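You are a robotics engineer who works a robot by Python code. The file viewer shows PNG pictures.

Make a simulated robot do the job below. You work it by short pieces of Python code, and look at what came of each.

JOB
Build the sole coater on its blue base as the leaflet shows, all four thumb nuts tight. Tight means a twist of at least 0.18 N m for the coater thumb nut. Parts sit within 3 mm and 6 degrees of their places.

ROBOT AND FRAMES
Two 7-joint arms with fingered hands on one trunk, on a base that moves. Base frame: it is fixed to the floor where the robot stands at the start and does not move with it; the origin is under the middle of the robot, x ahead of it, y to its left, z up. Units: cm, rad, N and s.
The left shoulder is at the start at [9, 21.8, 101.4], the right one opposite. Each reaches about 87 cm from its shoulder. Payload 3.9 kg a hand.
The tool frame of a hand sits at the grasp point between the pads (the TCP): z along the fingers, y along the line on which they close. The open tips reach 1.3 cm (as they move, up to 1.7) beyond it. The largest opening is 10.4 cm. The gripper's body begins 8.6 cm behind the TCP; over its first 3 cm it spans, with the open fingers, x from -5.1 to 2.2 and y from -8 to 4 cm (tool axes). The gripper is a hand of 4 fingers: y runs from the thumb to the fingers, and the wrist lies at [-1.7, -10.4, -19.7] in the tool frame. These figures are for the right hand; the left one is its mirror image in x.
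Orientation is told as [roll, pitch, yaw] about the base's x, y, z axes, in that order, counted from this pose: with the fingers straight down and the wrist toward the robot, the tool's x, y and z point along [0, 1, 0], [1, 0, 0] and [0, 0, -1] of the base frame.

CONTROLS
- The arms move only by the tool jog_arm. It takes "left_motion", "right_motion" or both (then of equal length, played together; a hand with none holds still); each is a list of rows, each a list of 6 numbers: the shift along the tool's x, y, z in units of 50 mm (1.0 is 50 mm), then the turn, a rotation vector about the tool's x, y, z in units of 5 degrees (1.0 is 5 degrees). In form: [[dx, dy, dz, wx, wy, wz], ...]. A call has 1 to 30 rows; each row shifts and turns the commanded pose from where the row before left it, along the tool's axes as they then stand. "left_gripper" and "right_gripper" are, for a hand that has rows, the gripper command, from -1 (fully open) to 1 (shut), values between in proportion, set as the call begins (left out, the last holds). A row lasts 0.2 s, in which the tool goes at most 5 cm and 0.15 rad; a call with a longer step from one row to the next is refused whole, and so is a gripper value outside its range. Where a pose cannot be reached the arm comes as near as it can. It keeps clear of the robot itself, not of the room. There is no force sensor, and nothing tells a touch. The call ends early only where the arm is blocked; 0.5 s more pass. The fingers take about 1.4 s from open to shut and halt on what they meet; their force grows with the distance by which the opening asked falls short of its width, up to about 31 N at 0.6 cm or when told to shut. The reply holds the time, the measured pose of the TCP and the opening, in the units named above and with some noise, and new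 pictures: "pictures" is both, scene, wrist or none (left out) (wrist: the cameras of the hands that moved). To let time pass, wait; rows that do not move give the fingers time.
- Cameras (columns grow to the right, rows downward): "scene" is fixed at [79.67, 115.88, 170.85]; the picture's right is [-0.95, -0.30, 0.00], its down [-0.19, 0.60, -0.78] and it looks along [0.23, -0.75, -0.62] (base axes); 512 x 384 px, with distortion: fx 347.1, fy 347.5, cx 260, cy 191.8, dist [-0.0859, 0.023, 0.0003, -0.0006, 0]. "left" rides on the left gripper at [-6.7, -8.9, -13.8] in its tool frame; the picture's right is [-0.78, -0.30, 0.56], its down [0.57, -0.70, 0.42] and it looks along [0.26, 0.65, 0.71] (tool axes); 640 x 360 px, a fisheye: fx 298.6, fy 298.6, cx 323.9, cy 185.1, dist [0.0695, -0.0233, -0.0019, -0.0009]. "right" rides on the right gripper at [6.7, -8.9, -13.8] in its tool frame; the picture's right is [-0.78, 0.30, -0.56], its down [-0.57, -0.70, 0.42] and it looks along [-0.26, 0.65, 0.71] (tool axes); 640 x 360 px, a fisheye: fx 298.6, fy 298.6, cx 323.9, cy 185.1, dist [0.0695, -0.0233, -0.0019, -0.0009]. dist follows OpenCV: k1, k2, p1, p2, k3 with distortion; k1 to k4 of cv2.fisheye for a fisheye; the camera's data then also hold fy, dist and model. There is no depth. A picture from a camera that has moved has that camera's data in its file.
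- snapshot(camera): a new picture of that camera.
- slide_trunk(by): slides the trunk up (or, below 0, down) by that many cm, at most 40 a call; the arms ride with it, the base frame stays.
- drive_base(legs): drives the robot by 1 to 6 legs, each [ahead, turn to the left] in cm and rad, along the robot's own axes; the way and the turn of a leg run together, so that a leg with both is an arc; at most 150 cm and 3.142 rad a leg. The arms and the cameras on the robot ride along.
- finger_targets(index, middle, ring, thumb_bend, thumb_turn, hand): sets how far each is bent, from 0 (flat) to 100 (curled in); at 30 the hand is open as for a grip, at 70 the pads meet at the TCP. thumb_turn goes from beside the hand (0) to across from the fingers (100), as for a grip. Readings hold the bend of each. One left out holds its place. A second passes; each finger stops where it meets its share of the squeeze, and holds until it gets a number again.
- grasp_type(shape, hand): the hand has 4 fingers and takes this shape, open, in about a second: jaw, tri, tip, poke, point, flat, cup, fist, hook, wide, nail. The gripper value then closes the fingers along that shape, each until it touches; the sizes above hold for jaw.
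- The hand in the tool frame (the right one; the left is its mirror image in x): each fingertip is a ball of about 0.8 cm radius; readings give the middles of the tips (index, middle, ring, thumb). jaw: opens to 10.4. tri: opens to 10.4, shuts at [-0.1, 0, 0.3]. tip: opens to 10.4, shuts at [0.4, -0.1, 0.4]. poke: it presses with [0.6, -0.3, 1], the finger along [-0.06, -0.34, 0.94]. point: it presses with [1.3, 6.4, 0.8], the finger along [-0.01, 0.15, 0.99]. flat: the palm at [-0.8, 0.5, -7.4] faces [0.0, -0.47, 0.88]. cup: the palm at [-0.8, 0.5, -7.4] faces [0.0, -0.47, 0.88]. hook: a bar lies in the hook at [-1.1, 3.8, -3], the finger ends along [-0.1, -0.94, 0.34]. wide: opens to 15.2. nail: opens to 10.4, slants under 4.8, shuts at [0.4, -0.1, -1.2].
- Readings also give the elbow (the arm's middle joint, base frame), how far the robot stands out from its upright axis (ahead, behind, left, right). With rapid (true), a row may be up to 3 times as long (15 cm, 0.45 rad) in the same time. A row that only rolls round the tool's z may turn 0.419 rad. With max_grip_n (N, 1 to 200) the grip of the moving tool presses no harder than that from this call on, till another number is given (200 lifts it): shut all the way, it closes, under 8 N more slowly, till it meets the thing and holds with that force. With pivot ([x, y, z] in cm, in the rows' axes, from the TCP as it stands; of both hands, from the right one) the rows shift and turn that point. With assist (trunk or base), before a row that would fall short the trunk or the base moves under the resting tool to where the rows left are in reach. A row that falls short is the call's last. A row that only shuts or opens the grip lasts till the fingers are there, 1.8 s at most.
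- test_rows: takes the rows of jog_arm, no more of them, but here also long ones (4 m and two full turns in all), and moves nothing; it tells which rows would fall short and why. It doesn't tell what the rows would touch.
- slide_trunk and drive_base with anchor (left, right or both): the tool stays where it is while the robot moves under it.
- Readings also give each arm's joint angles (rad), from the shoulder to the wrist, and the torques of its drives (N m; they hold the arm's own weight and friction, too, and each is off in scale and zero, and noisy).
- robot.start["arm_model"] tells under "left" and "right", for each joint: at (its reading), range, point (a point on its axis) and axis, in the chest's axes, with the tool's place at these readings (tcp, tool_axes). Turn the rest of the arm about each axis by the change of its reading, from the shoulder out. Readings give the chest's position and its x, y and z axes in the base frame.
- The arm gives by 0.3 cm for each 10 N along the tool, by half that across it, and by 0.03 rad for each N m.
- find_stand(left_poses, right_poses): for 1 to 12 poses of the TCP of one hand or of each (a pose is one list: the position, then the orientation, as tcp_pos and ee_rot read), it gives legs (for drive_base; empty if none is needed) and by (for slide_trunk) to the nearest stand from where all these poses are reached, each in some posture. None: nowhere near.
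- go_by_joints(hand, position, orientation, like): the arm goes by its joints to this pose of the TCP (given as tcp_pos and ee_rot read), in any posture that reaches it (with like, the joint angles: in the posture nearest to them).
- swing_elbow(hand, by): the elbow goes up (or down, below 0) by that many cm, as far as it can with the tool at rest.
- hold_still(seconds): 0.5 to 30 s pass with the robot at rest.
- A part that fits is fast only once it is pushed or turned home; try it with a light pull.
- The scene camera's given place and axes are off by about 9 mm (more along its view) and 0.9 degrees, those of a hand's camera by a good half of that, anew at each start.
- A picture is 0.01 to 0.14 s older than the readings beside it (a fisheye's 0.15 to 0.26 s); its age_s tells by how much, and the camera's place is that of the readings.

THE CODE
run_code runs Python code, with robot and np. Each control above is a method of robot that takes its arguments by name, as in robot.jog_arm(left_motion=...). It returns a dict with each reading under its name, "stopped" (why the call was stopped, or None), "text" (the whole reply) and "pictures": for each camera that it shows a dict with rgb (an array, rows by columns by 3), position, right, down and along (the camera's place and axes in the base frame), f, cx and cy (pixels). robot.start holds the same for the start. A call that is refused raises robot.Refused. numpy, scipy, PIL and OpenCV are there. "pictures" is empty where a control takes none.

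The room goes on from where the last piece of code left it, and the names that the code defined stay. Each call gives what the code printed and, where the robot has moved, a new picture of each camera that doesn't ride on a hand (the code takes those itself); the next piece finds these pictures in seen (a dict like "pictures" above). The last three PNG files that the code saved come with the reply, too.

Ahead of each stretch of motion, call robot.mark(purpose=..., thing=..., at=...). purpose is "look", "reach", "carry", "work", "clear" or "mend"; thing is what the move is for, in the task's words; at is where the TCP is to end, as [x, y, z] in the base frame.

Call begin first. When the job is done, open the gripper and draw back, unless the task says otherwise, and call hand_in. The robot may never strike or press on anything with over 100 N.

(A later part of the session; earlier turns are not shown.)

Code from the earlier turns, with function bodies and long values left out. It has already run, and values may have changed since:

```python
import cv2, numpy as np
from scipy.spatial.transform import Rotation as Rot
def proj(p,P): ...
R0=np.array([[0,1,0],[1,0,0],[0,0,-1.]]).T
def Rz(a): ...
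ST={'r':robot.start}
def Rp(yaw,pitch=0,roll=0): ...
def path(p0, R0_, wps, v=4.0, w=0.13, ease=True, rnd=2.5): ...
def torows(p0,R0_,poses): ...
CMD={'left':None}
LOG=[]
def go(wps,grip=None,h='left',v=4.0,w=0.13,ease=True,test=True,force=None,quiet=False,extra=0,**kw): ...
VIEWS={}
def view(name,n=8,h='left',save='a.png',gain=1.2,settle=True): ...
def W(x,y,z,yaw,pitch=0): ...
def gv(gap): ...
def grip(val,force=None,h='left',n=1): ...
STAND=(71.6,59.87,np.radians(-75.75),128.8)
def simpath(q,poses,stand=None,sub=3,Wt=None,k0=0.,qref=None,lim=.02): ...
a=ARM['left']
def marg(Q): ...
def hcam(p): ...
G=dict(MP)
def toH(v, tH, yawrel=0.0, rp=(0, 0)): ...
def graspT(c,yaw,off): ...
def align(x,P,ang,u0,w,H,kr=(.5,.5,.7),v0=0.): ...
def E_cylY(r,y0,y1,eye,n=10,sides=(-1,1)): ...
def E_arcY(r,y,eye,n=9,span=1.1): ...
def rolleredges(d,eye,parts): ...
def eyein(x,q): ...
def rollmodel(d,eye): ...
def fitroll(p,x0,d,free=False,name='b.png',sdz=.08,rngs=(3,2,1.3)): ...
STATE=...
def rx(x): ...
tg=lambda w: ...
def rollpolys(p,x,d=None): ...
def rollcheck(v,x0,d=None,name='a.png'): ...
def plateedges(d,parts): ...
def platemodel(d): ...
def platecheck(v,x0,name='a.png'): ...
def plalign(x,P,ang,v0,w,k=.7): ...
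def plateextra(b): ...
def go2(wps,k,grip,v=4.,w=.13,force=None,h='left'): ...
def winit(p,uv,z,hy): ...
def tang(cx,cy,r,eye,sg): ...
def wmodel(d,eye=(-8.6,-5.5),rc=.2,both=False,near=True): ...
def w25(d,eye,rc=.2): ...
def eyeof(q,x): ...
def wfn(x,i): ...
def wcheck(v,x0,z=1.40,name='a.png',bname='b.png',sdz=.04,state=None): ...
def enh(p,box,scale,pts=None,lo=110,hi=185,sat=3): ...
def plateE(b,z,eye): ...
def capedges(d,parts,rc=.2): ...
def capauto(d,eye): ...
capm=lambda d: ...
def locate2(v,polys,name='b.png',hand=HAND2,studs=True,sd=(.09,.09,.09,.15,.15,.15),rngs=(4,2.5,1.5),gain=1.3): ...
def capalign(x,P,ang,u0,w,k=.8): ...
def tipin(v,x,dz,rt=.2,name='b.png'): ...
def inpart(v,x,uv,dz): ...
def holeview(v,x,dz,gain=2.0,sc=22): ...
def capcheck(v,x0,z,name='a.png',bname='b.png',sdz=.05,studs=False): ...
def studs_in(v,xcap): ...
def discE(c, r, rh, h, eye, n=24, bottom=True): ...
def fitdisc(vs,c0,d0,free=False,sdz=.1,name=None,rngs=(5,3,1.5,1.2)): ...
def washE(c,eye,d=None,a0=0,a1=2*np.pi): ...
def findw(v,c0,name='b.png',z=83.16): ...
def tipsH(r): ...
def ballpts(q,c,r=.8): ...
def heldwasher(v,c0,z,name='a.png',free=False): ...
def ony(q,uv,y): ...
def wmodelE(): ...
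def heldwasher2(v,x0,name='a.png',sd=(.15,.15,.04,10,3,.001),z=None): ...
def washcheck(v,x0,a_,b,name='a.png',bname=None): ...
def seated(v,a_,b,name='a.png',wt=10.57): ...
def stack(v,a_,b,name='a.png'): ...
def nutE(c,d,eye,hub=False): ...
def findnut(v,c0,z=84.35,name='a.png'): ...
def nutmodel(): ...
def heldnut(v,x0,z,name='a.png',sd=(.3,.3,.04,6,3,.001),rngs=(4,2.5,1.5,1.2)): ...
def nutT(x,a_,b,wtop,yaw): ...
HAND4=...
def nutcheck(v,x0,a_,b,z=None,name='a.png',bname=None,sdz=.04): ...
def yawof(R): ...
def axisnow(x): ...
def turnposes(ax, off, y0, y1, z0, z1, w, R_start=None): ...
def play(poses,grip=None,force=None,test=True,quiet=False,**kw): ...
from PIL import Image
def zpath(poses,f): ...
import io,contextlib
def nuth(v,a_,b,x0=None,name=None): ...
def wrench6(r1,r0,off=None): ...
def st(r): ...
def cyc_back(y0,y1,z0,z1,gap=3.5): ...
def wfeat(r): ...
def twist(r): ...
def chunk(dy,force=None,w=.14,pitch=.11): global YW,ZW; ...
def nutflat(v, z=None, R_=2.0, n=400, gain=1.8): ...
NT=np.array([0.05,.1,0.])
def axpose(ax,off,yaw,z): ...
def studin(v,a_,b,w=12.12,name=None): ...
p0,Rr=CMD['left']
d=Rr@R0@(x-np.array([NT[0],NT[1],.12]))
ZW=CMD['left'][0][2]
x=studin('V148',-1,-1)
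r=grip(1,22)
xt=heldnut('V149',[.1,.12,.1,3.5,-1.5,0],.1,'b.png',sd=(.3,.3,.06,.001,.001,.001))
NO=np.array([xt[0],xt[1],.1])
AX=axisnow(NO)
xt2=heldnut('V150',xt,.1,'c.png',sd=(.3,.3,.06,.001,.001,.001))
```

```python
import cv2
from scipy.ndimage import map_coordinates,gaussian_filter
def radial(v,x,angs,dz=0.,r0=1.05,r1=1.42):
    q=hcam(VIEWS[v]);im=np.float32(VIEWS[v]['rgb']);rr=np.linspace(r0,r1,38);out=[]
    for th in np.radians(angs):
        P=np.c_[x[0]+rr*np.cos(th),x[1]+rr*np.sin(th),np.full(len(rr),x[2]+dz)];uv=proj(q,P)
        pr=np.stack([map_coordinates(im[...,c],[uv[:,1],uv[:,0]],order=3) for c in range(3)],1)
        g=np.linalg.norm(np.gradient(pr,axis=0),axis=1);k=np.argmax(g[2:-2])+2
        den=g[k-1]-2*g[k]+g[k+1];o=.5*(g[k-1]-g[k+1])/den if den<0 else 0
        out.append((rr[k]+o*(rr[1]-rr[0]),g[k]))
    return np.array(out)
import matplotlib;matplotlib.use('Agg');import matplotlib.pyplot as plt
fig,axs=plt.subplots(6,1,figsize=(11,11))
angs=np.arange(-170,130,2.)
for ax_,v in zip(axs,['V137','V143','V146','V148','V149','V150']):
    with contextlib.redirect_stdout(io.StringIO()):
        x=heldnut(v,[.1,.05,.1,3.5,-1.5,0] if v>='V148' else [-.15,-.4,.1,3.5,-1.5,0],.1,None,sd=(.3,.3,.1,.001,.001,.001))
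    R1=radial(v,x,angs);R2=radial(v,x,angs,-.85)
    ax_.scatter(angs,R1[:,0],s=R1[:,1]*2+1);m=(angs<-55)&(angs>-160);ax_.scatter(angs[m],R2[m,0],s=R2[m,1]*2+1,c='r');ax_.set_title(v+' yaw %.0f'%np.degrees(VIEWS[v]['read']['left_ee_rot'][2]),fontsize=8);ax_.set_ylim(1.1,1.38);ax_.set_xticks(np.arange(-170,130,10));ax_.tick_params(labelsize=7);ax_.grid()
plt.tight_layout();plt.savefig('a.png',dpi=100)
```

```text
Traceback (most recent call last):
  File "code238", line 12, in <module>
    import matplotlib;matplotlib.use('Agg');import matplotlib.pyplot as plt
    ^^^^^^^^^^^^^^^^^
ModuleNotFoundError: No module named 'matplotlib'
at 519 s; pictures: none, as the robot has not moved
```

```python
from PIL import ImageDraw
angs=np.arange(-170,130,2.)
def profplot(vs,name='a.png'):
    im=Image.new('RGB',(1220,170*len(vs)),'white');d=ImageDraw.Draw(im)
    for i,v in enumerate(vs):
        tri_=VIEWS[v]['read']['left_shape']=='tri'
        with contextlib.redirect_stdout(io.StringIO()):
            x=heldnut(v,[.1,.05,.1,3.5,-1.5,0] if tri_ else [-.15,-.4,.1,3.5,-1.5,0],.1,None,sd=(.3,.3,.1,.001,.001,.001))
        y0=170*i
        for t_ in range(-170,130,10):
            X=10+(t_+170)*4;d.line([X,y0+12,X,y0+158],fill=(225,225,225));d.text((X-8,y0+158),str(t_),fill='black')
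        d.text((10,y0),v+' yaw %.1f'%np.degrees(VIEWS[v]['read']['left_ee_rot'][2]),fill='black')
        for dz,col,m in[(0,'blue',angs<999),(-.85,'red',(angs<-55)&(angs>-160))]:
            R1=radial(v,x,angs,dz)
            for t_,(r_,g) in zip(angs[m],R1[m]):
                X=10+(t_+170)*4;Y=y0+158-(r_-1.08)*450;s=min(3,.7+g/6)
                if y0+10<Y<y0+160: d.ellipse([X-s,Y-s,X+s,Y+s],fill=col)
    im.save(name)
profplot(['V137','V143','V146','V148','V149','V150'])
```

```text
at 519 s; pictures: a.png
```

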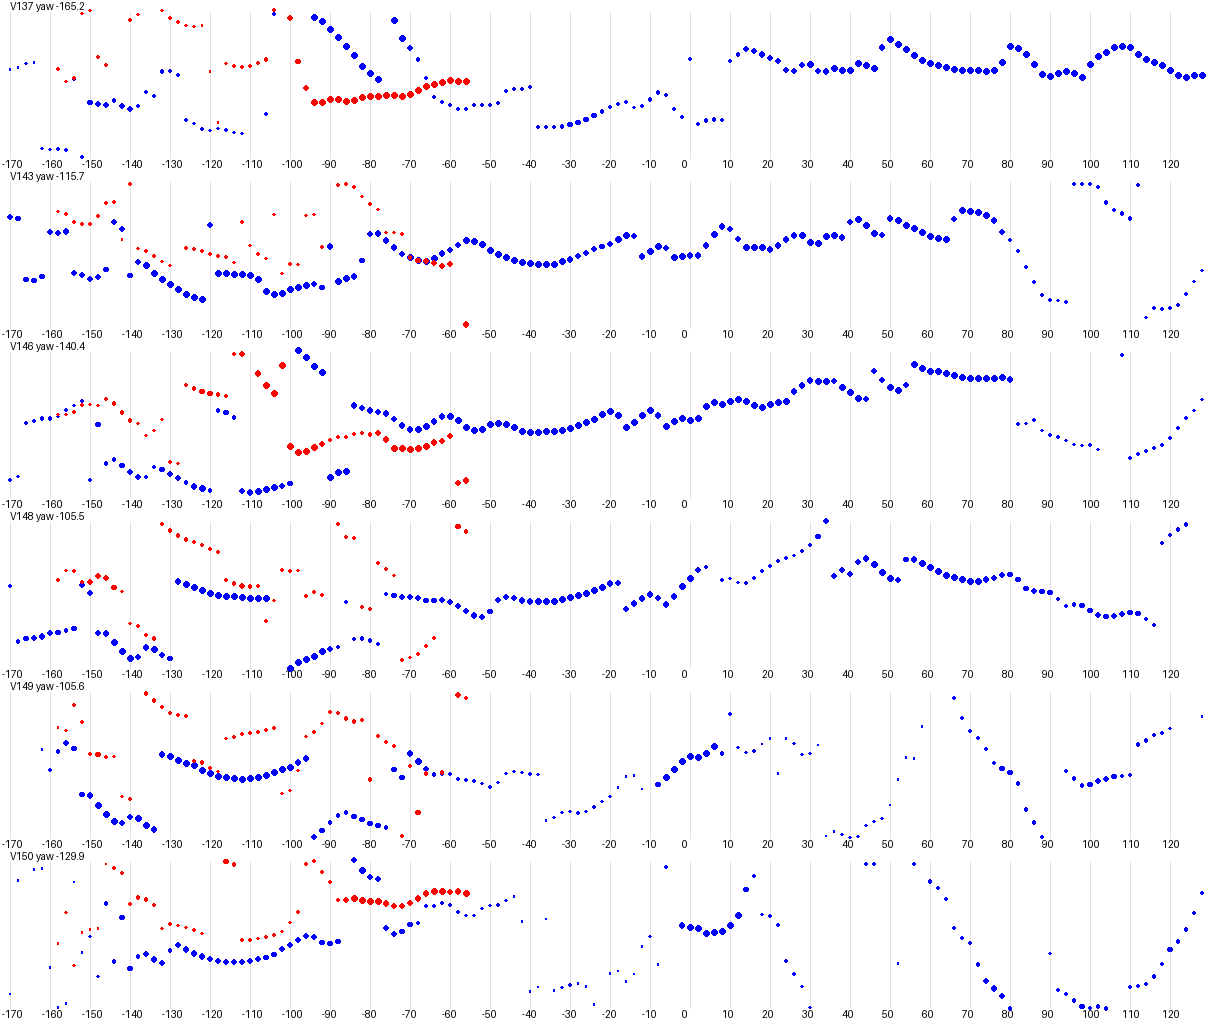

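```python
chunk(17,w=.1,pitch=0,force=200)
p=view('V151',8);print(st(ST['r']),ST['r']['left_fingertips'][1],twist(ST['r']),ST['r']['left_bend'])
xt3=heldnut('V151',xt2,.1,'c.png',sd=(.3,.3,.06,.001,.001,.001))
profplot(['V149','V150','V151'],'b.png')
```

```text
yaw -147 t 519.9 err [-0.22  0.03  0.54] [  -0.1   -0.3 -147. ] tips [-0.85, 1.71, 0.26] [-0.16, -1.57, 0.25] gap 1.57 wrist [0.11, -0.49, -0.1] twist 0.356
tips [-0.85, 1.71, 0.26] [-0.16, -1.57, 0.25] gap 1.53 wrist [0.06, -0.28, -0.07] [1.12, 1.34, 0.34] 0.28208425270212045 [64.0, 67.0, 100.0, 62.0, 100.0]
held nut [ 0.143 -0.153  0.117  3.5   -1.5   -0.   ] [0.035 0.021 0.051 0.001 0.001 0.001] n 52/54 med 0.43
at 520 s; pictures: scene, a.png, c.png, b.png
```

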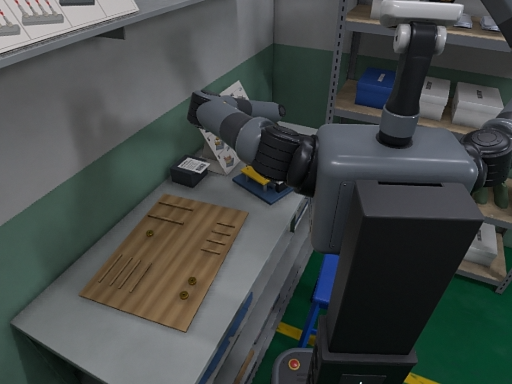

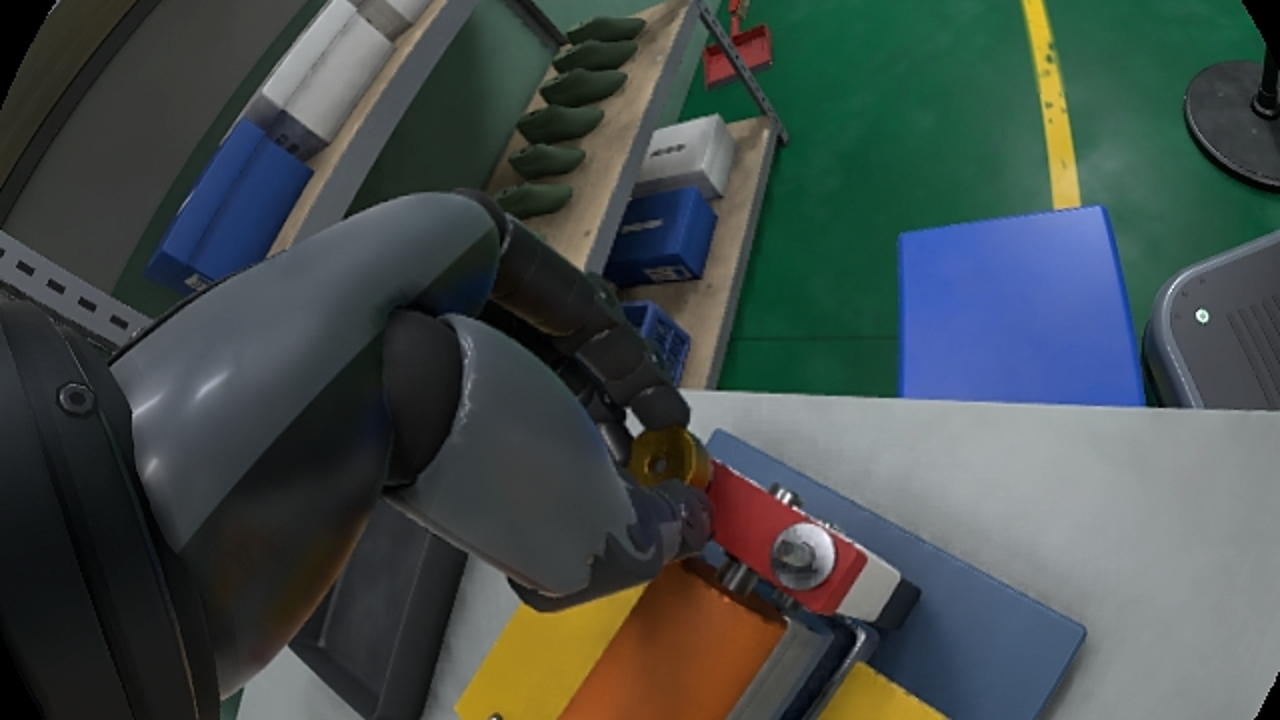

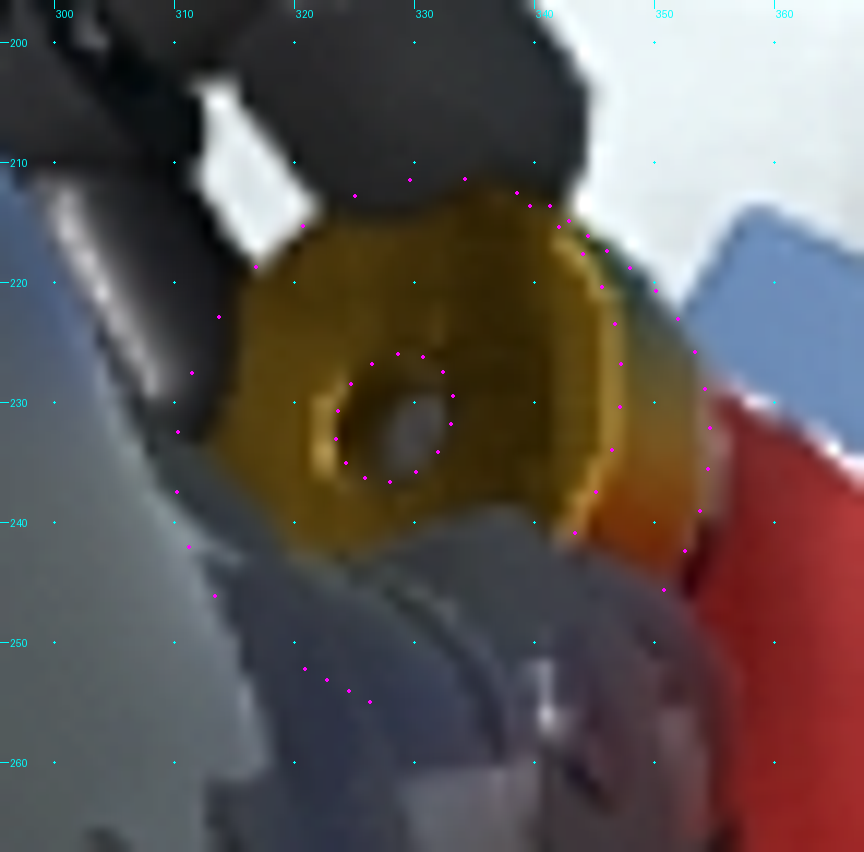

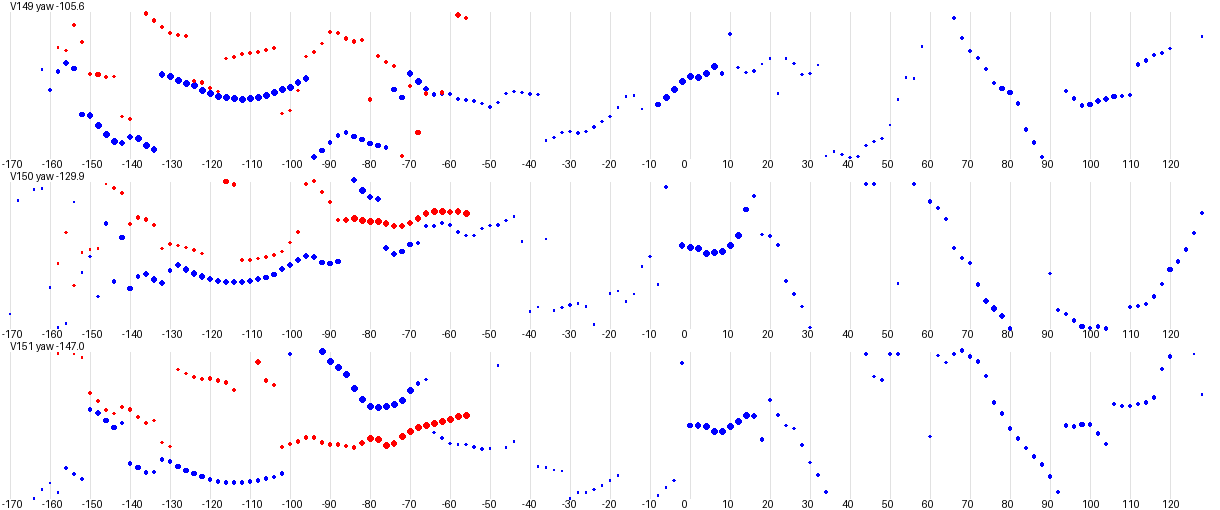

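```python
chunk(12,w=.1,pitch=0)
p=view('V152',8);print(st(ST['r']),ST['r']['left_fingertips'][1],twist(ST['r']),ST['r']['left_bend'])
xt4=heldnut('V152',xt3,.1,'c.png',sd=(.3,.3,.06,.001,.001,.001))
profplot(['V150','V151','V152'],'b.png')
```

```text
yaw -159 t 521.5 err [-0.11  0.04  0.4 ] [   0.3   -0.5 -158.7] tips [-0.85, 1.71, 0.26] [-0.1, -1.55, 0.21] gap 1.53 wrist [0.16, -0.38, -0.16] twist 0.371
tips [-0.8, 1.02, 0.25] [1.04, -0.02, -0.41] gap 0.75 wrist [-0.34, -3.06, 0.26] [1.11, 0.77, 0.25] 0.12071029728402809 [70.0, 70.0, 100.0, 68.0, 100.0]
held nut [ 0.253 -0.158  0.107  3.5   -1.5   -0.   ] [0.037 0.021 0.054 0.001 0.001 0.001] n 46/54 med 0.68
at 522 s; pictures: scene, a.png, c.png, b.png
```

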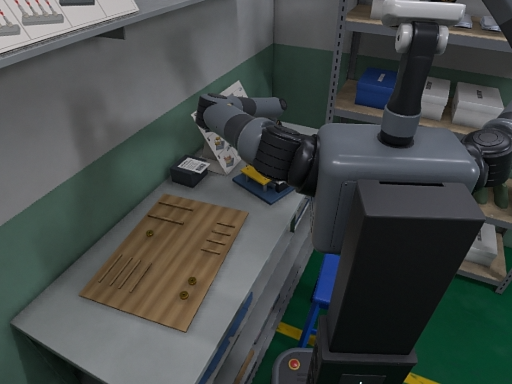

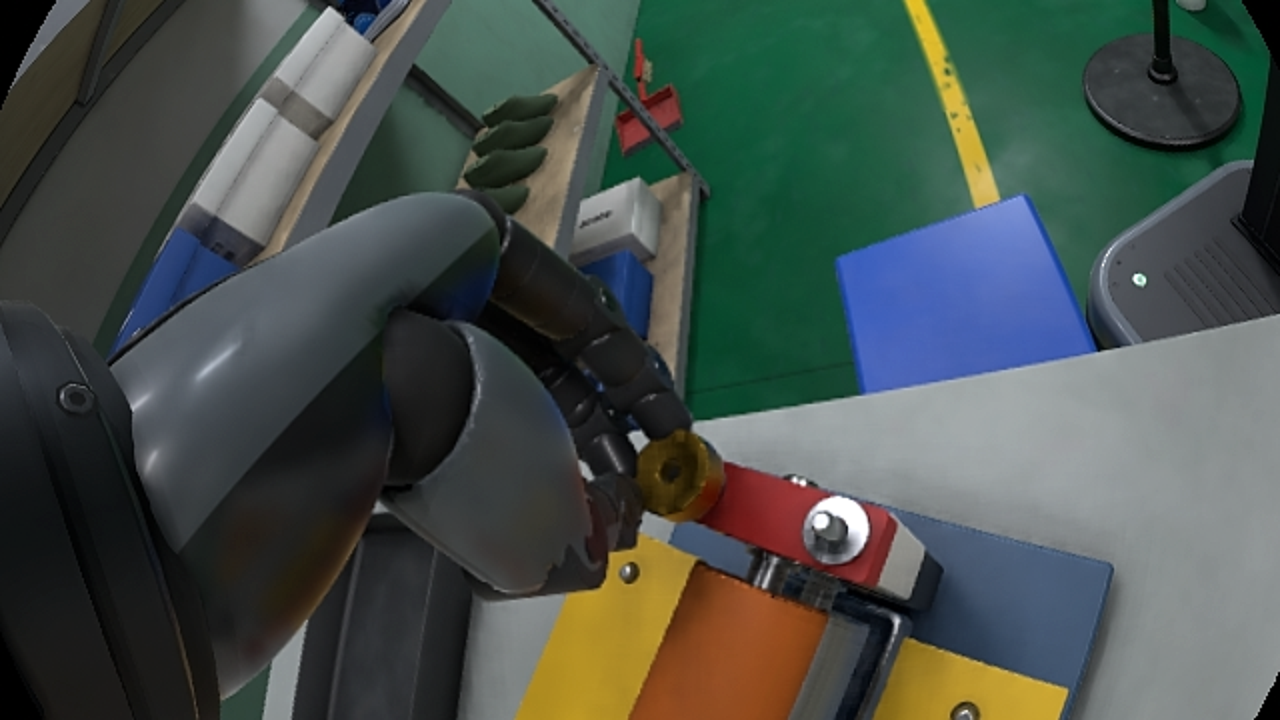

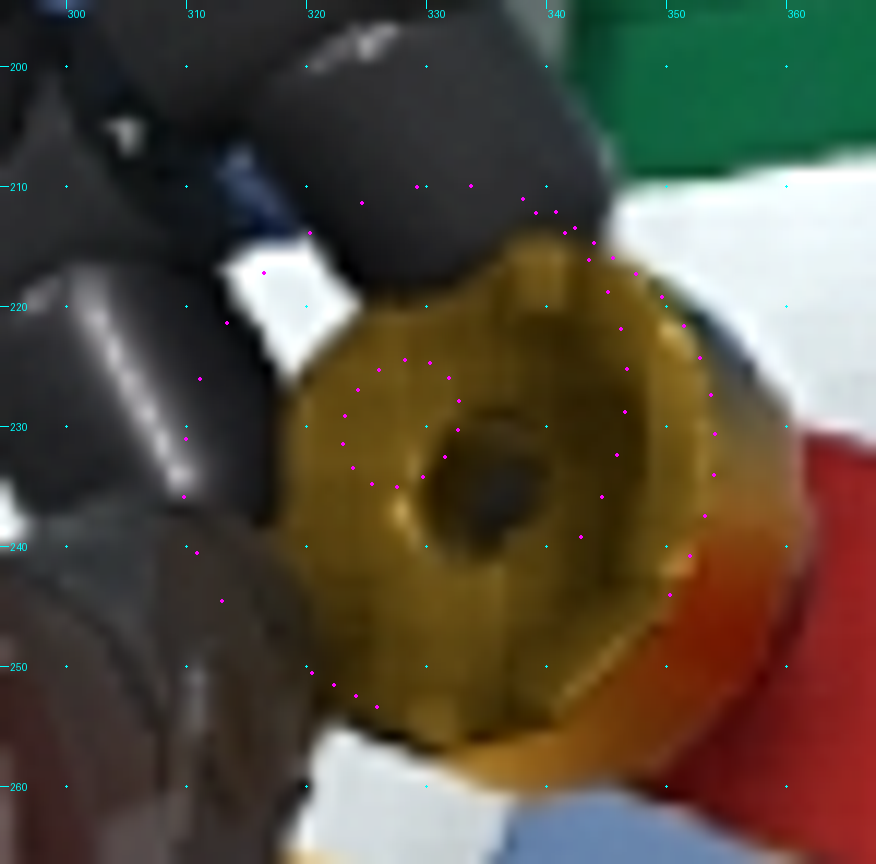

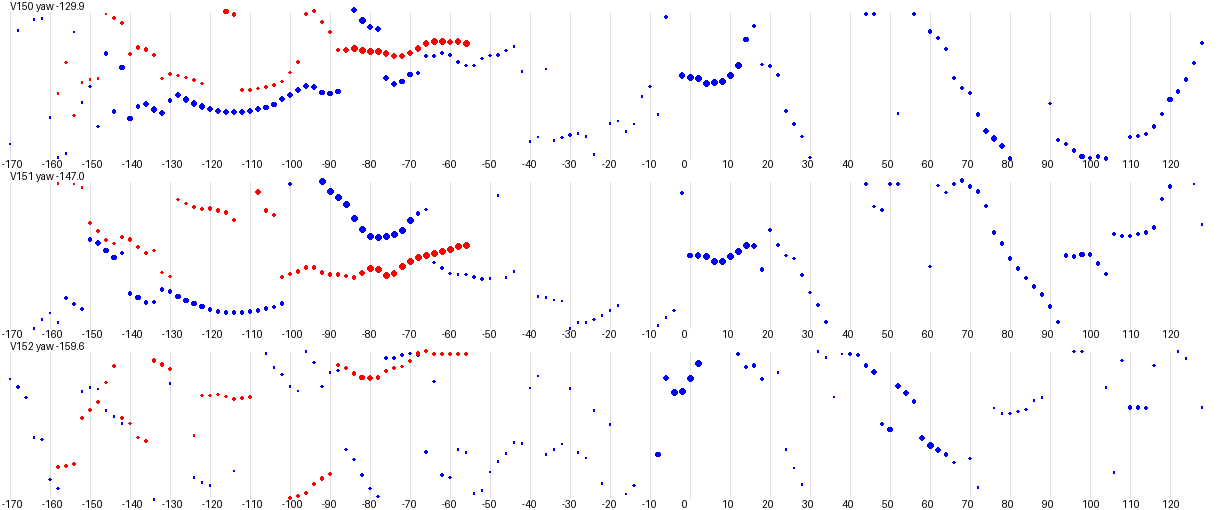

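```python
robot.mark(purpose='clear',thing='first thumb nut',at=[104.2,4.8,98.8])
p0,Rr=CMD['left']
r=play([(p0,Rr),(p0+[0,0,.5],Rr),(p0+[0,0,1.2],Rr),(p0+[0,0,2.1],Rr),(p0+[0,0,2.9],Rr)],grip=1,force=3)
p=view('V153',8);print(st(ST['r']),ST['r']['left_joint angles'])
x=studin('V153',-1,-1,name='b.png')
```

```text
t 524.2 rows 5 tcp [104.06, 4.97, 98.63] [  -0.1   -0.1 -159.5] err [-0.39  0.11  0.45] gap 0.04 tips [-0.68, 0.59, 0.46] [-0.08, -0.49, 0.34] elbow [118.71, 39.6, 131.7]
tips [-0.68, 0.59, 0.46] [0.0, -0.53, 0.27] gap 0.04 wrist [-0.28, 0.34, 0.0] [1.281, 1.044, -1.454, 1.412, 2.225, -0.909, -1.131]
base shift [-0.059 -0.093 -0.089 -0.015  0.185  0.037] sd [0.029 0.03  0.043 0.117 0.105 0.093] n 46/46 med 0.16
nut in hand [ 0.16  0.02 -2.86] hand [-8.59 -2.16 14.98]
at 525 s; pictures: scene, a.png, b.png
```

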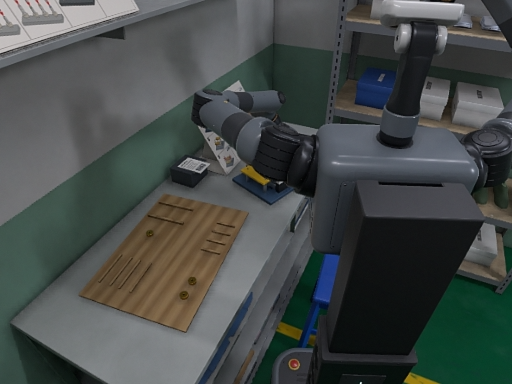

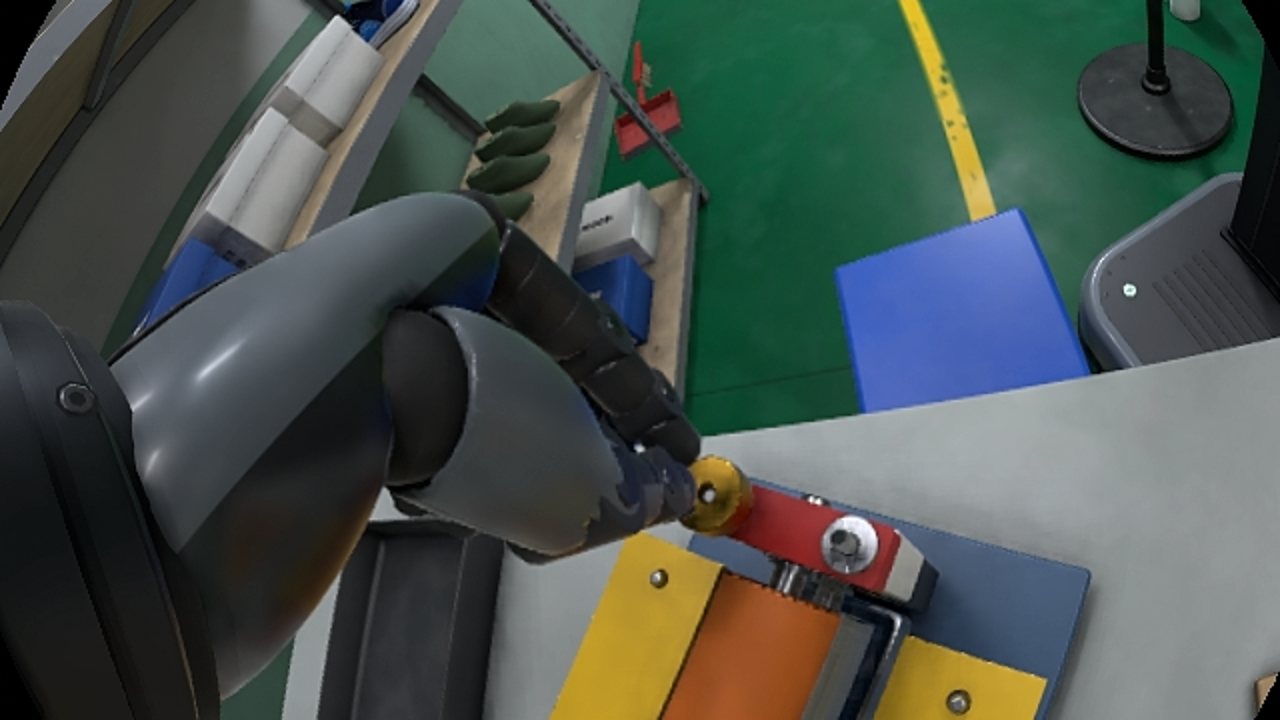

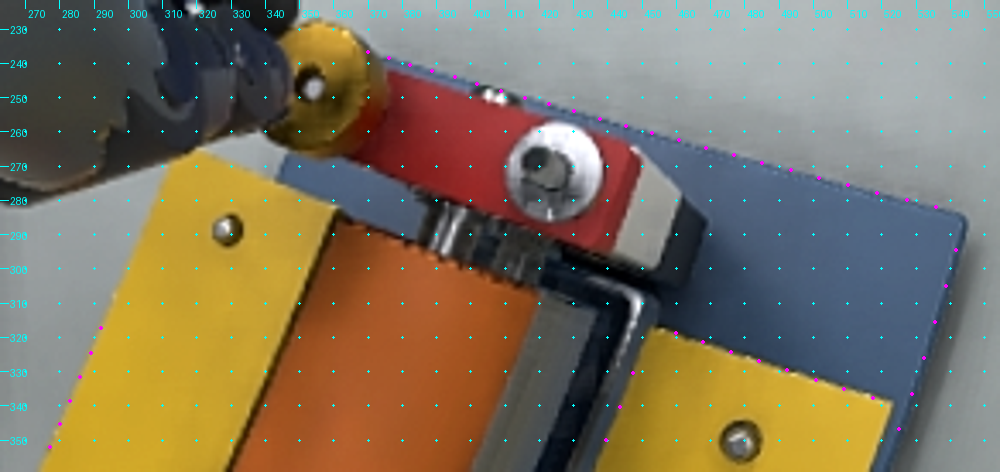

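```python
STATE[('nut',-1,-1)]=True
r=ST['r'];CMD['left']=(np.array(r['left_tcp_pos']),CMD['left'][1])
q0=r['left_joint angles']
def elbowof(q):
    t,R_,Ps,As=a.fk(q);return Rz(STAND[2])@Ps[3]+np.array(r['chest position'])
print(STAND,elbowof(q0),r['left_elbow'],NA,NC,ND)
ND=np.r_[ND[:2],84.35]
for N,yw in[(NC,-110),(NC,-90),(NC,-130),(ND,-110),(NA,-60),(NA,-100)]:
    g=graspT(N,yw,[.05,.05,0]);hv=(g[0]+[0,0,2.8],g[1])
    wps=[W(111,20,99,-145),(hv[0]+[-1.5,-7,3],hv[1]),hv,g]
    ps=path(*CMD['left'],wps,4.,.13,True);Q,E=simpath(q0,ps)
    x=robot.test_rows(left_motion=torows(*CMD['left'],ps)[:30])['text'].split('\n')[0]
    print(N[:2].round(),yw,len(ps),marg(Q),E.max().round(2),Q[-1].round(2),elbowof(Q[-1]).round(),x[:120])
```

```text
(71.6, 59.87, np.float64(-1.3220869083857045), 131.0) [118.58   39.393 131.381] [118.42, 39.66, 131.23] [143.485  46.151  84.397] [119.929  60.109  84.289] [120.019  65.526  83.992]
[120.  60.] -110 17 (np.float64(0.026788577488529253), np.int64(3)) 3.81 [ 1.36  2.45 -2.54  2.08  2.71 -0.44 -1.98] [115.  77. 140.] every row is in reach
[120.  60.] -90 17 (np.float64(0.055511890434184696), np.int64(3)) 4.6 [ 1.27  2.5  -2.49  2.22  2.57 -0.17 -1.56] [113.  77. 142.] every row is in reach
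[120.  60.] -130 17 (np.float64(0.0326118108170772), np.int64(5)) 2.99 [ 1.28  2.23 -2.5   1.99  2.83 -0.56 -2.28] [119.  72. 141.] every row is in reach
[120.  66.] -110 18 (np.float64(0.029602870497898337), np.int64(2)) 4.62 [ 1.27  2.49 -2.52  2.02  2.81 -0.53 -2.14] [113.  77. 142.] every row is in reach
[143.  46.] -60 20 (np.float64(0.0775046549948768), np.int64(5)) 2.44 [-0.51  1.66 -0.41  1.5   2.58 -0.07 -0.8 ] [123.  68. 132.] every row is in reach
[143.  46.] -100 18 (np.float64(0.02123899493924597), np.int64(5)) 0.0 [-0.18  1.52 -0.56  1.06  2.79 -0.79 -1.68] [123.  66. 127.] every row is in reach
at 525 s; pictures: scene
```

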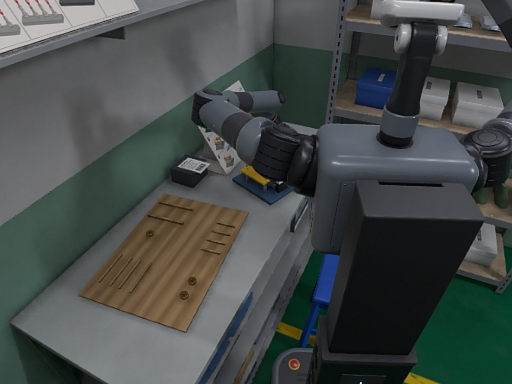

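```python
for c_,r_ in LOG:
    t=np.array(r_['left_tcp_pos'])
    if t[1]>40 and r_['time_s']>250 and t[2]<89: print(r_['time_s'],t,np.degrees(r_['left_ee_rot'][2]).round(),r_['left_joint angles'],r_['left_elbow'])
def ikfrom(q,pose,n=12):
    Q,E=simpath(q,[pose]*n);return Q[-1],E[-1]
def fkbase(q):
    t,R_,Ps,As=a.fk(q);M=Rz(STAND[2]);o=np.array(ST['r']['chest position']);return M@t+o,M@R_,(M@Ps.T).T+o
def jpath(q0,q1,n=11):
    for s in np.linspace(0,1,n):
        t,R_,Ps=fkbase(np.array(q0)+(np.array(q1)-q0)*s);print('%.1f'%s,t.round(1),'tilt %.0f'%np.degrees(np.arccos(-R_[2,2])),'elbow',Ps[3].round(),'wrist',Ps[5].round())
```

```text
289.9 [120.95  54.19  87.87] -120.0 [-0.915, 0.449, 0.609, 2.124, 1.471, -1.319, -1.339] [99.99, 83.07, 115.52]
291.4 [121.1   53.9   84.16] -120.0 [-0.866, 0.442, 0.546, 2.028, 1.429, -1.274, -1.389] [100.31, 82.27, 114.05]
310.4 [131.6   40.74  86.29] -80.0 [-0.562, 0.543, 0.443, 1.911, 1.011, -0.984, -0.503] [106.12, 75.42, 110.09]
312.3 [132.69  40.36  83.06] -80.0 [-0.506, 0.546, 0.408, 1.791, 1.021, -0.934, -0.564] [107.04, 74.33, 109.13]
313.6 [132.6   40.26  82.34] -80.0 [-0.499, 0.541, 0.398, 1.775, 1.018, -0.922, -0.572] [106.82, 74.24, 109.13]
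314.7 [132.63  40.29  82.3 ] -80.0 [-0.499, 0.541, 0.398, 1.773, 1.019, -0.92, -0.576] [106.82, 74.24, 109.13]
317.7 [132.52  40.18  84.53] -80.0 [-0.524, 0.553, 0.422, 1.834, 1.021, -0.955, -0.536] [106.88, 74.72, 109.28]
331.5 [119.9   42.72  85.04] 8.0 [-0.611, 0.192, -0.073, 2.11, -0.473, -1.445, 1.508] [95.0, 74.4, 105.91]
333.7 [119.95  42.63  83.06] 8.0 [-0.606, 0.236, -0.096, 2.051, -0.456, -1.408, 1.573] [96.65, 74.48, 106.7]
337.7 [120.    42.7   85.28] 8.0 [-0.613, 0.232, -0.084, 2.119, -0.447, -1.459, 1.532] [96.3, 75.11, 106.57]
351.5 [141.06  50.04  84.02] 3.0 [-0.475, 0.398, 0.417, 1.731, -0.014, -1.098, 1.086] [103.35, 72.79, 107.06]
353.3 [140.84  50.2   82.3 ] 3.0 [-0.475, 0.391, 0.394, 1.684, -0.038, -1.047, 1.114] [103.28, 72.66, 106.65]
356.4 [140.81  50.23  84.5 ] 3.0 [-0.49, 0.401, 0.415, 1.751, -0.007, -1.105, 1.089] [103.25, 73.13, 107.21]
371.3 [123.85  62.48  83.98] -95.0 [-0.916, 0.204, 0.761, 1.988, 1.4, -1.241, -1.306] [94.12, 82.22, 112.85]
373.3 [123.94  62.91  82.23] -95.0 [-0.897, 0.204, 0.747, 1.93, 1.395, -1.223, -1.346] [94.1, 82.09, 112.39]
376.3 [123.89  62.88  84.46] -95.0 [-0.93, 0.202, 0.77, 1.995, 1.412, -1.246, -1.309] [93.68, 82.66, 113.52]
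393.2 [120.26  48.87  87.06] 10.0 [-0.813, 0.201, -0.019, 2.251, -0.426, -1.381, 1.506] [93.66, 79.38, 109.71]
394.9 [120.01  48.77  84.25] 10.0 [-0.801, 0.23, -0.054, 2.168, -0.44, -1.33, 1.581] [94.08, 79.07, 109.75]
398.0 [120.11  48.77  86.57] 10.0 [-0.815, 0.229, -0.038, 2.244, -0.424, -1.382, 1.541] [94.1, 79.45, 110.25]
at 525 s; pictures: none, as the robot has not moved
```

```python
for yw,qs in[(-110,[-0.916,0.204,0.761,1.988,1.4,-1.241,-1.306]),(-110,[-0.8,0.6,0.2,2.1,1.7,-1.0,-1.3]),(-90,[-0.8,0.6,0.2,2.1,1.5,-1.0,-1.0])]:
    g=graspT(NC,yw,[.05,.05,0]);hv=(g[0]+[0,0,3.5],g[1])
    q1,e=ikfrom(qs,hv);print(yw,q1.round(2),e.round(3),marg(q1[None]));jpath(q0,q1)
```

```text
-110 [-0.99  0.23  0.73  2.16  1.44 -1.36 -1.37] 0.0 (np.float64(0.16335104551871926), np.int64(1))
0.0 [104.3   4.9  98.7] tilt 0 elbow [119.  39. 131.] wrist [115.   7. 118.]
0.1 [96.8  8.2 95. ] tilt 8 elbow [118.  40. 126.] wrist [110.   8. 113.]
0.2 [91.  11.3 93.4] tilt 17 elbow [118.  42. 120.] wrist [107.  11. 109.]
0.3 [87.7 13.7 93.2] tilt 24 elbow [116.  46. 115.] wrist [105.  13. 107.]
0.4 [87.1 15.4 93.3] tilt 31 elbow [115.  50. 111.] wrist [106.  17. 105.]
0.5 [89.4 17.2 92.9] tilt 35 elbow [112.  56. 108.] wrist [109.  21. 103.]
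0.6 [94.3 20.1 91.4] tilt 37 elbow [110.  62. 106.] wrist [113.  27. 101.]
0.7 [100.9  25.3  89.1] tilt 34 elbow [106.  68. 106.] wrist [118.  35. 100.]
0.8 [108.2  33.8  86.7] tilt 27 elbow [103.  74. 107.] wrist [122.  46. 100.]
0.9 [115.   45.6  85.7] tilt 15 elbow [ 98.  79. 110.] wrist [125.  58. 102.]
1.0 [120.   60.2  87.6] tilt 0 elbow [ 94.  84. 115.] wrist [125.  69. 107.]
-110 [-0.94  0.18  0.76  2.16  1.4  -1.42 -1.38] 0.0 (np.float64(0.2071929277005905), np.int64(1))
0.0 [104.3   4.9  98.7] tilt 0 elbow [119.  39. 131.] wrist [115.   7. 118.]
0.1 [96.5  8.  95.3] tilt 8 elbow [118.  40. 126.] wrist [110.   8. 113.]
0.2 [90.6 11.  93.9] tilt 16 elbow [117.  42. 120.] wrist [106.  10. 110.]
0.3 [87.2 13.2 93.9] tilt 24 elbow [116.  45. 115.] wrist [105.  13. 107.]
0.4 [86.6 14.8 94.3] tilt 31 elbow [114.  50. 111.] wrist [106.  16. 106.]
0.5 [89.1 16.4 94. ] tilt 36 elbow [112.  55. 107.] wrist [109.  20. 104.]
0.6 [94.1 19.2 92.5] tilt 37 elbow [109.  61. 106.] wrist [113.  26. 102.]
0.7 [101.   24.3  90. ] tilt 34 elbow [106.  67. 105.] wrist [118.  34. 100.]
0.8 [108.5  32.9  87.4] tilt 27 elbow [102.  73. 106.] wrist [122.  45. 100.]
0.9 [115.2  45.1  86. ] tilt 15 elbow [ 98.  78. 109.] wrist [125.  57. 102.]
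1.0 [120.   60.2  87.6] tilt 0 elbow [ 93.  83. 113.] wrist [125.  69. 107.]
-90 [-0.98  0.04  0.74  2.24  1.28 -1.25 -1.13] 0.0 (np.float64(0.17078111274643581), np.int64(1))
0.0 [104.3   4.9  98.7] tilt 0 elbow [119.  39. 131.] wrist [115.   7. 118.]
0.1 [95.5  8.  95. ] tilt 8 elbow [118.  40. 125.] wrist [109.   8. 113.]
0.2 [88.5 11.  93.8] tilt 17 elbow [117.  42. 120.] wrist [104.  10. 109.]
0.3 [84.3 13.1 94.3] tilt 26 elbow [115.  45. 114.] wrist [102.  13. 107.]
0.4 [83.3 14.2 95.3] tilt 34 elbow [113.  49. 110.] wrist [103.  16. 106.]
0.5 [85.9 15.1 95.5] tilt 39 elbow [110.  55. 106.] wrist [106.  20. 104.]
0.6 [91.5 17.2 94.2] tilt 41 elbow [107.  61. 104.] wrist [110.  26. 102.]
0.7 [99.3 22.  91.4] tilt 38 elbow [103.  67. 104.] wrist [115.  34. 100.]
0.8 [107.7  30.8  88.1] tilt 30 elbow [ 99.  73. 106.] wrist [120.  45. 100.]
0.9 [115.1  43.8  86.1] tilt 17 elbow [ 94.  78. 109.] wrist [122.  58. 102.]
1.0 [120.   60.1  87.6] tilt 0 elbow [ 89.  82. 113.] wrist [122.  71. 107.]
at 525 s; pictures: none, as the robot has not moved
```

```python
NT=np.array([.05,.08,0.])
g=graspT(NC,-110,NT);hv=(g[0]+[0,0,3.2],g[1])
robot.mark(purpose='reach',thing='second thumb nut',at=[float(v) for v in g[0].round(1)])
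r=go([W(111,20,99,-145),W(117.5,45,93.5,-118)],grip=gv(3.6),force=200)
```

```text
t 528.2 rows 12 tcp [117.83, 44.97, 93.41] [  -0.1    0.  -118.7] err [ 0.33 -0.03 -0.09] gap 3.5 q [1.15, 2.264, -2.051, 2.286, 2.567, -0.354, -1.557] elbow [117.99, 71.04, 142.4]
at 528 s; pictures: scene
```

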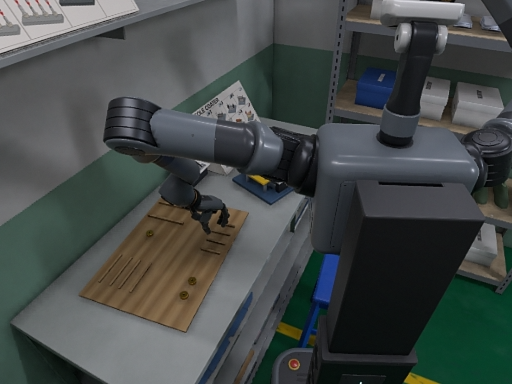

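```python
ps=path(*CMD['left'],[(hv[0]+[-.4,-3,1.5],hv[1]),hv,g,hv,W(118,40,93,-90)],4.,.13,True)
print(robot.test_rows(left_motion=torows(*CMD['left'],ps)[:30])['text'][:300])
r=go([(hv[0]+[-.4,-3,1.5],hv[1]),hv],v=3.5)
if r:
    p=view('V154',8);c=findnut('V154',NC,name='b.png')
```

```text
left hand would fall short: row 5 (row 5: joint 3, 5 at its end (1 is at the shoulder); short by 2.9 cm and 0.0 rad; another posture of the arm reaches the last pose; with assist the robot looks for a place from which the rows are in reach)
left fingertips at the last pose, as now bent (base frame):
NOT RUN: left hand would fall short: row 6 (row 6: joint 3, 5 at its end (1 is at the shoulder); short by 1.6 cm and 0.0 rad; another posture of the arm reaches the last pose; with assist the robot looks for a place from which the rows are in reach)
left fingertips at the last pose, as now bent (base frame): [[118.5, 57.9, 87.2], [120.4, 57.2, 87.2], [123.3, 59.7, 93.0], [121.2, 62.6, 87.3]]
at 528 s; pictures: scene
```

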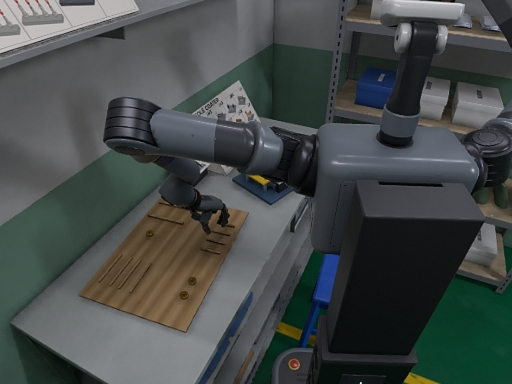

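```python
def selfmotion(q,sign,n=80,step=.05):
    q=np.array(q,float);t0,R0_,_,_=a.fk(q);out=[];prev=None
    for i in range(n):
        t,R_,Ps,As=a.fk(q);J=np.r_[np.cross(As,t-Ps).T/30,As.T];nv=np.linalg.svd(J)[2][-1]
        if prev is None:
            e0=fkbase(q)[2][3][2];e1=fkbase(q+1e-3*nv)[2][3][2];nv=nv*np.sign(e1-e0)*sign
        elif nv@prev<0: nv=-nv
        prev=nv;q=q+step*nv
        for k in range(2):
            t,R_,Ps,As=a.fk(q);J=np.r_[np.cross(As,t-Ps).T/30,As.T];e=np.r_[(t0-t)/30,Rot.from_matrix(R0_@R_.T).as_rotvec()];q=q+np.linalg.pinv(J)@e
        out.append(q.copy())
    return np.array(out)
q0=ST['r']['left_joint angles']
Q=selfmotion(q0,-1,130)
for q in Q[::6]: print(q.round(2),fkbase(q)[2][3].round(),round(marg(q[None])[0],2))
```

```text
[ 1.18  2.27 -2.07  2.29  2.54 -0.36 -1.54] [118.  71. 142.] 0.22
[ 1.32  2.32 -2.21  2.31  2.36 -0.38 -1.41] [117.  73. 141.] 0.21
[ 1.47  2.39 -2.34  2.32  2.19 -0.43 -1.3 ] [116.  75. 140.] 0.18
[ 1.62  2.48 -2.46  2.32  2.01 -0.5  -1.19] [115.  77. 137.] 0.09
[ 1.76  2.6  -2.55  2.32  1.85 -0.62 -1.12] [113.  79. 134.] -0.04
[ 1.9   2.76 -2.6   2.32  1.71 -0.77 -1.07] [111.  81. 130.] -0.19
[ 2.02  2.93 -2.63  2.31  1.58 -0.93 -1.06] [108.  81. 126.] -0.36
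[ 2.14  3.1  -2.63  2.31  1.47 -1.11 -1.07] [104.  81. 121.] -0.54
[ 2.26  3.28 -2.6   2.3   1.36 -1.29 -1.09] [101.  79. 117.] -0.71
[ 2.39  3.44 -2.55  2.28  1.25 -1.47 -1.14] [ 98.  76. 113.] -0.88
[ 2.52  3.6  -2.49  2.27  1.13 -1.63 -1.19] [ 95.  73. 110.] -1.03
[ 2.67  3.73 -2.4   2.25  1.01 -1.77 -1.27] [ 93.  68. 108.] -1.16
[ 2.83  3.84 -2.3   2.23  0.87 -1.9  -1.36] [ 92.  64. 106.] -1.27
[ 2.99  3.92 -2.19  2.2   0.72 -2.   -1.45] [ 91.  59. 106.] -1.36
[ 3.16  3.98 -2.06  2.18  0.57 -2.08 -1.56] [ 90.  55. 106.] -1.41
[ 3.33  4.01 -1.93  2.15  0.41 -2.13 -1.68] [ 90.  52. 107.] -1.45
[ 3.5   4.03 -1.8   2.12  0.25 -2.16 -1.81] [ 90.  48. 108.] -1.46
[ 3.67  4.02 -1.66  2.09  0.08 -2.18 -1.93] [ 91.  45. 109.] -1.46
[ 3.82  4.   -1.53  2.05 -0.08 -2.17 -2.06] [ 92.  42. 111.] -1.44
[ 3.98  3.96 -1.39  2.03 -0.25 -2.15 -2.19] [ 93.  40. 113.] -1.4
[ 4.13  3.91 -1.26  2.   -0.42 -2.11 -2.32] [ 94.  37. 116.] -1.34
[ 4.27  3.83 -1.13  1.98 -0.58 -2.04 -2.45] [ 96.  35. 119.] -1.3
at 528 s; pictures: none, as the robot has not moved
```

```python
for yw,dz,qs in[(-110,4.5,[-0.916,0.204,0.761,1.988,1.4,-1.241,-1.306]),(-110,4.5,[-1.0,1.0,0.2,2.1,1.9,-0.9,-1.4])]:
    g=graspT(NC,yw,NT);hv=(g[0]+[0,0,dz],g[1])
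    q1,e=ikfrom(qs,hv);print(yw,q1.round(2),e.round(3),marg(q1[None]));jpath(q0,q1)
Q=selfmotion(q1,1,40)
for q in Q[::4]: print(q.round(2),fkbase(q)[2][3].round(),round(marg(q[None])[0],2))
for yw in(-60,-90,-110,-130):
    g_=graspT(NA,yw,NT);ps=path(*CMD['left'],[(g_[0]+[-4,0,4.5],g_[1]),(g_[0]+[0,0,3],g_[1]),g_],4.,.13,True);Q,E=simpath(q0,ps)
    print(yw,marg(Q),E.max().round(2),Q[-1].round(2),fkbase(Q[-1])[2][3].round(),robot.test_rows(left_motion=torows(*CMD['left'],ps)[:30])['text'][:150].split('\n')[0])
```

```text
-110 [-1.    0.23  0.74  2.18  1.46 -1.37 -1.35] 0.0 (np.float64(0.15149205873277416), np.int64(1))
0.0 [118.   45.   93.4] tilt 0 elbow [118.  71. 142.] wrist [124.  53. 113.]
0.1 [114.1  42.6  92.1] tilt 4 elbow [121.  66. 141.] wrist [123.  47. 112.]
0.2 [107.9  40.3  90.4] tilt 7 elbow [123.  62. 138.] wrist [120.  41. 109.]
0.3 [100.7  38.1  89.6] tilt 11 elbow [124.  60. 132.] wrist [115.  37. 107.]
0.4 [94.2 35.7 90.2] tilt 17 elbow [124.  59. 126.] wrist [110.  34. 106.]
0.5 [90.4 32.8 91.9] tilt 23 elbow [122.  61. 120.] wrist [108.  33. 106.]
0.6 [90.8 29.9 93.6] tilt 28 elbow [119.  65. 115.] wrist [109.  33. 106.]
0.7 [95.9 28.9 93.8] tilt 29 elbow [114.  70. 112.] wrist [113.  35. 106.]
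0.8 [104.5  32.5  91.9] tilt 25 elbow [108.  76. 111.] wrist [119.  42. 106.]
0.9 [113.8  42.8  89.3] tilt 15 elbow [101.  80. 112.] wrist [124.  54. 106.]
1.0 [120.   60.2  88.7] tilt 0 elbow [ 94.  84. 115.] wrist [125.  69. 108.]
-110 [-0.81  0.05  0.88  2.19  1.3  -1.6  -1.39] 0.0 (np.float64(0.32488173818503707), np.int64(4))
0.0 [118.   45.   93.4] tilt 0 elbow [118.  71. 142.] wrist [124.  53. 113.]
0.1 [113.6  41.4  92.5] tilt 3 elbow [121.  66. 141.] wrist [123.  46. 112.]
0.2 [106.8  38.1  91.4] tilt 5 elbow [123.  61. 137.] wrist [119.  39. 110.]
0.3 [99.2 35.1 91.4] tilt 10 elbow [124.  58. 131.] wrist [113.  34. 109.]
0.4 [92.7 31.8 93. ] tilt 17 elbow [124.  57. 125.] wrist [108.  30. 109.]
0.5 [89.5 28.1 95.8] tilt 24 elbow [121.  59. 119.] wrist [106.  28. 110.]
0.6 [91.1 24.7 98.2] tilt 30 elbow [118.  62. 113.] wrist [109.  28. 112.]
0.7 [97.8 23.8 98.5] tilt 32 elbow [113.  67. 109.] wrist [114.  31. 112.]
0.8 [107.6  28.4  95.8] tilt 28 elbow [106.  71. 107.] wrist [121.  39. 110.]
0.9 [116.5  40.7  91.4] tilt 17 elbow [ 99.  76. 108.] wrist [126.  53. 108.]
1.0 [120.   60.2  88.7] tilt 0 elbow [ 91.  79. 110.] wrist [125.  69. 108.]
[-0.83  0.07  0.86  2.19  1.32 -1.57 -1.39] [ 91.  80. 111.] 0.32
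[-0.93  0.16  0.79  2.19  1.4  -1.46 -1.37] [ 93.  82. 113.] 0.22
[-1.02  0.25  0.73  2.18  1.47 -1.34 -1.35] [ 94.  84. 116.] 0.13
[-1.1   0.36  0.68  2.18  1.55 -1.23 -1.34] [ 96.  86. 119.] 0.05
[-1.18  0.46  0.64  2.17  1.63 -1.11 -1.35] [ 98.  87. 122.] -0.03
[-1.25  0.58  0.6   2.17  1.72 -0.99 -1.36] [100.  88. 125.] -0.1
[-1.32  0.69  0.58  2.16  1.81 -0.88 -1.39] [102.  88. 128.] -0.17
[-1.39  0.8   0.56  2.15  1.92 -0.78 -1.43] [104.  88. 130.] -0.23
[-1.44  0.9   0.55  2.14  2.04 -0.69 -1.48] [106.  87. 133.] -0.29
[-1.5   1.    0.55  2.12  2.16 -0.62 -1.56] [108.  86. 135.] -0.35
-60 (np.float64(0.020085768304333396), np.int64(5)) 2.8 [ 1.15  1.68 -2.54  1.59  1.81  0.45  0.27] [124.  58. 135.] left hand would fall short: row 8, 9, 10, 11 (row 8: joint 3, 5 at its end (1 is at the shoulder); short by 1.0 cm and 0.035 rad; another posture of t
-90 (np.float64(0.03076972799195099), np.int64(5)) 6.69 [ 1.58  1.98 -2.53  1.6   2.83 -0.33 -1.42] [122.  65. 139.] left hand would fall short: row 5, 6, 7, 8, 9 (row 5: joint 3, 5 at its end (1 is at the shoulder); short by 1.3 cm and 0.035 rad; another posture of 
-110 (np.float64(0.0225289164358089), np.int64(5)) 7.81 [ 1.6   1.96 -2.53  1.54  2.84 -0.56 -1.72] [122.  64. 139.] left hand would fall short: row 5, 6, 7, 8, 9 (row 5: joint 3, 5 at its end (1 is at the shoulder); short by 3.0 cm and 0.017 rad; another posture of 
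-130 (np.float64(0.05462485913721249), np.int64(3)) 8.37 [ 1.57  1.89 -2.51  1.49  2.8  -0.73 -1.97] [123.  62. 139.] left hand would fall short: row 4, 5, 6, 7, 8, 9 (row 4: joint 3, 5 at its end (1 is at the shoulder); short by 0.5 cm and 0.0 rad; another posture of
at 528 s; pictures: scene
```

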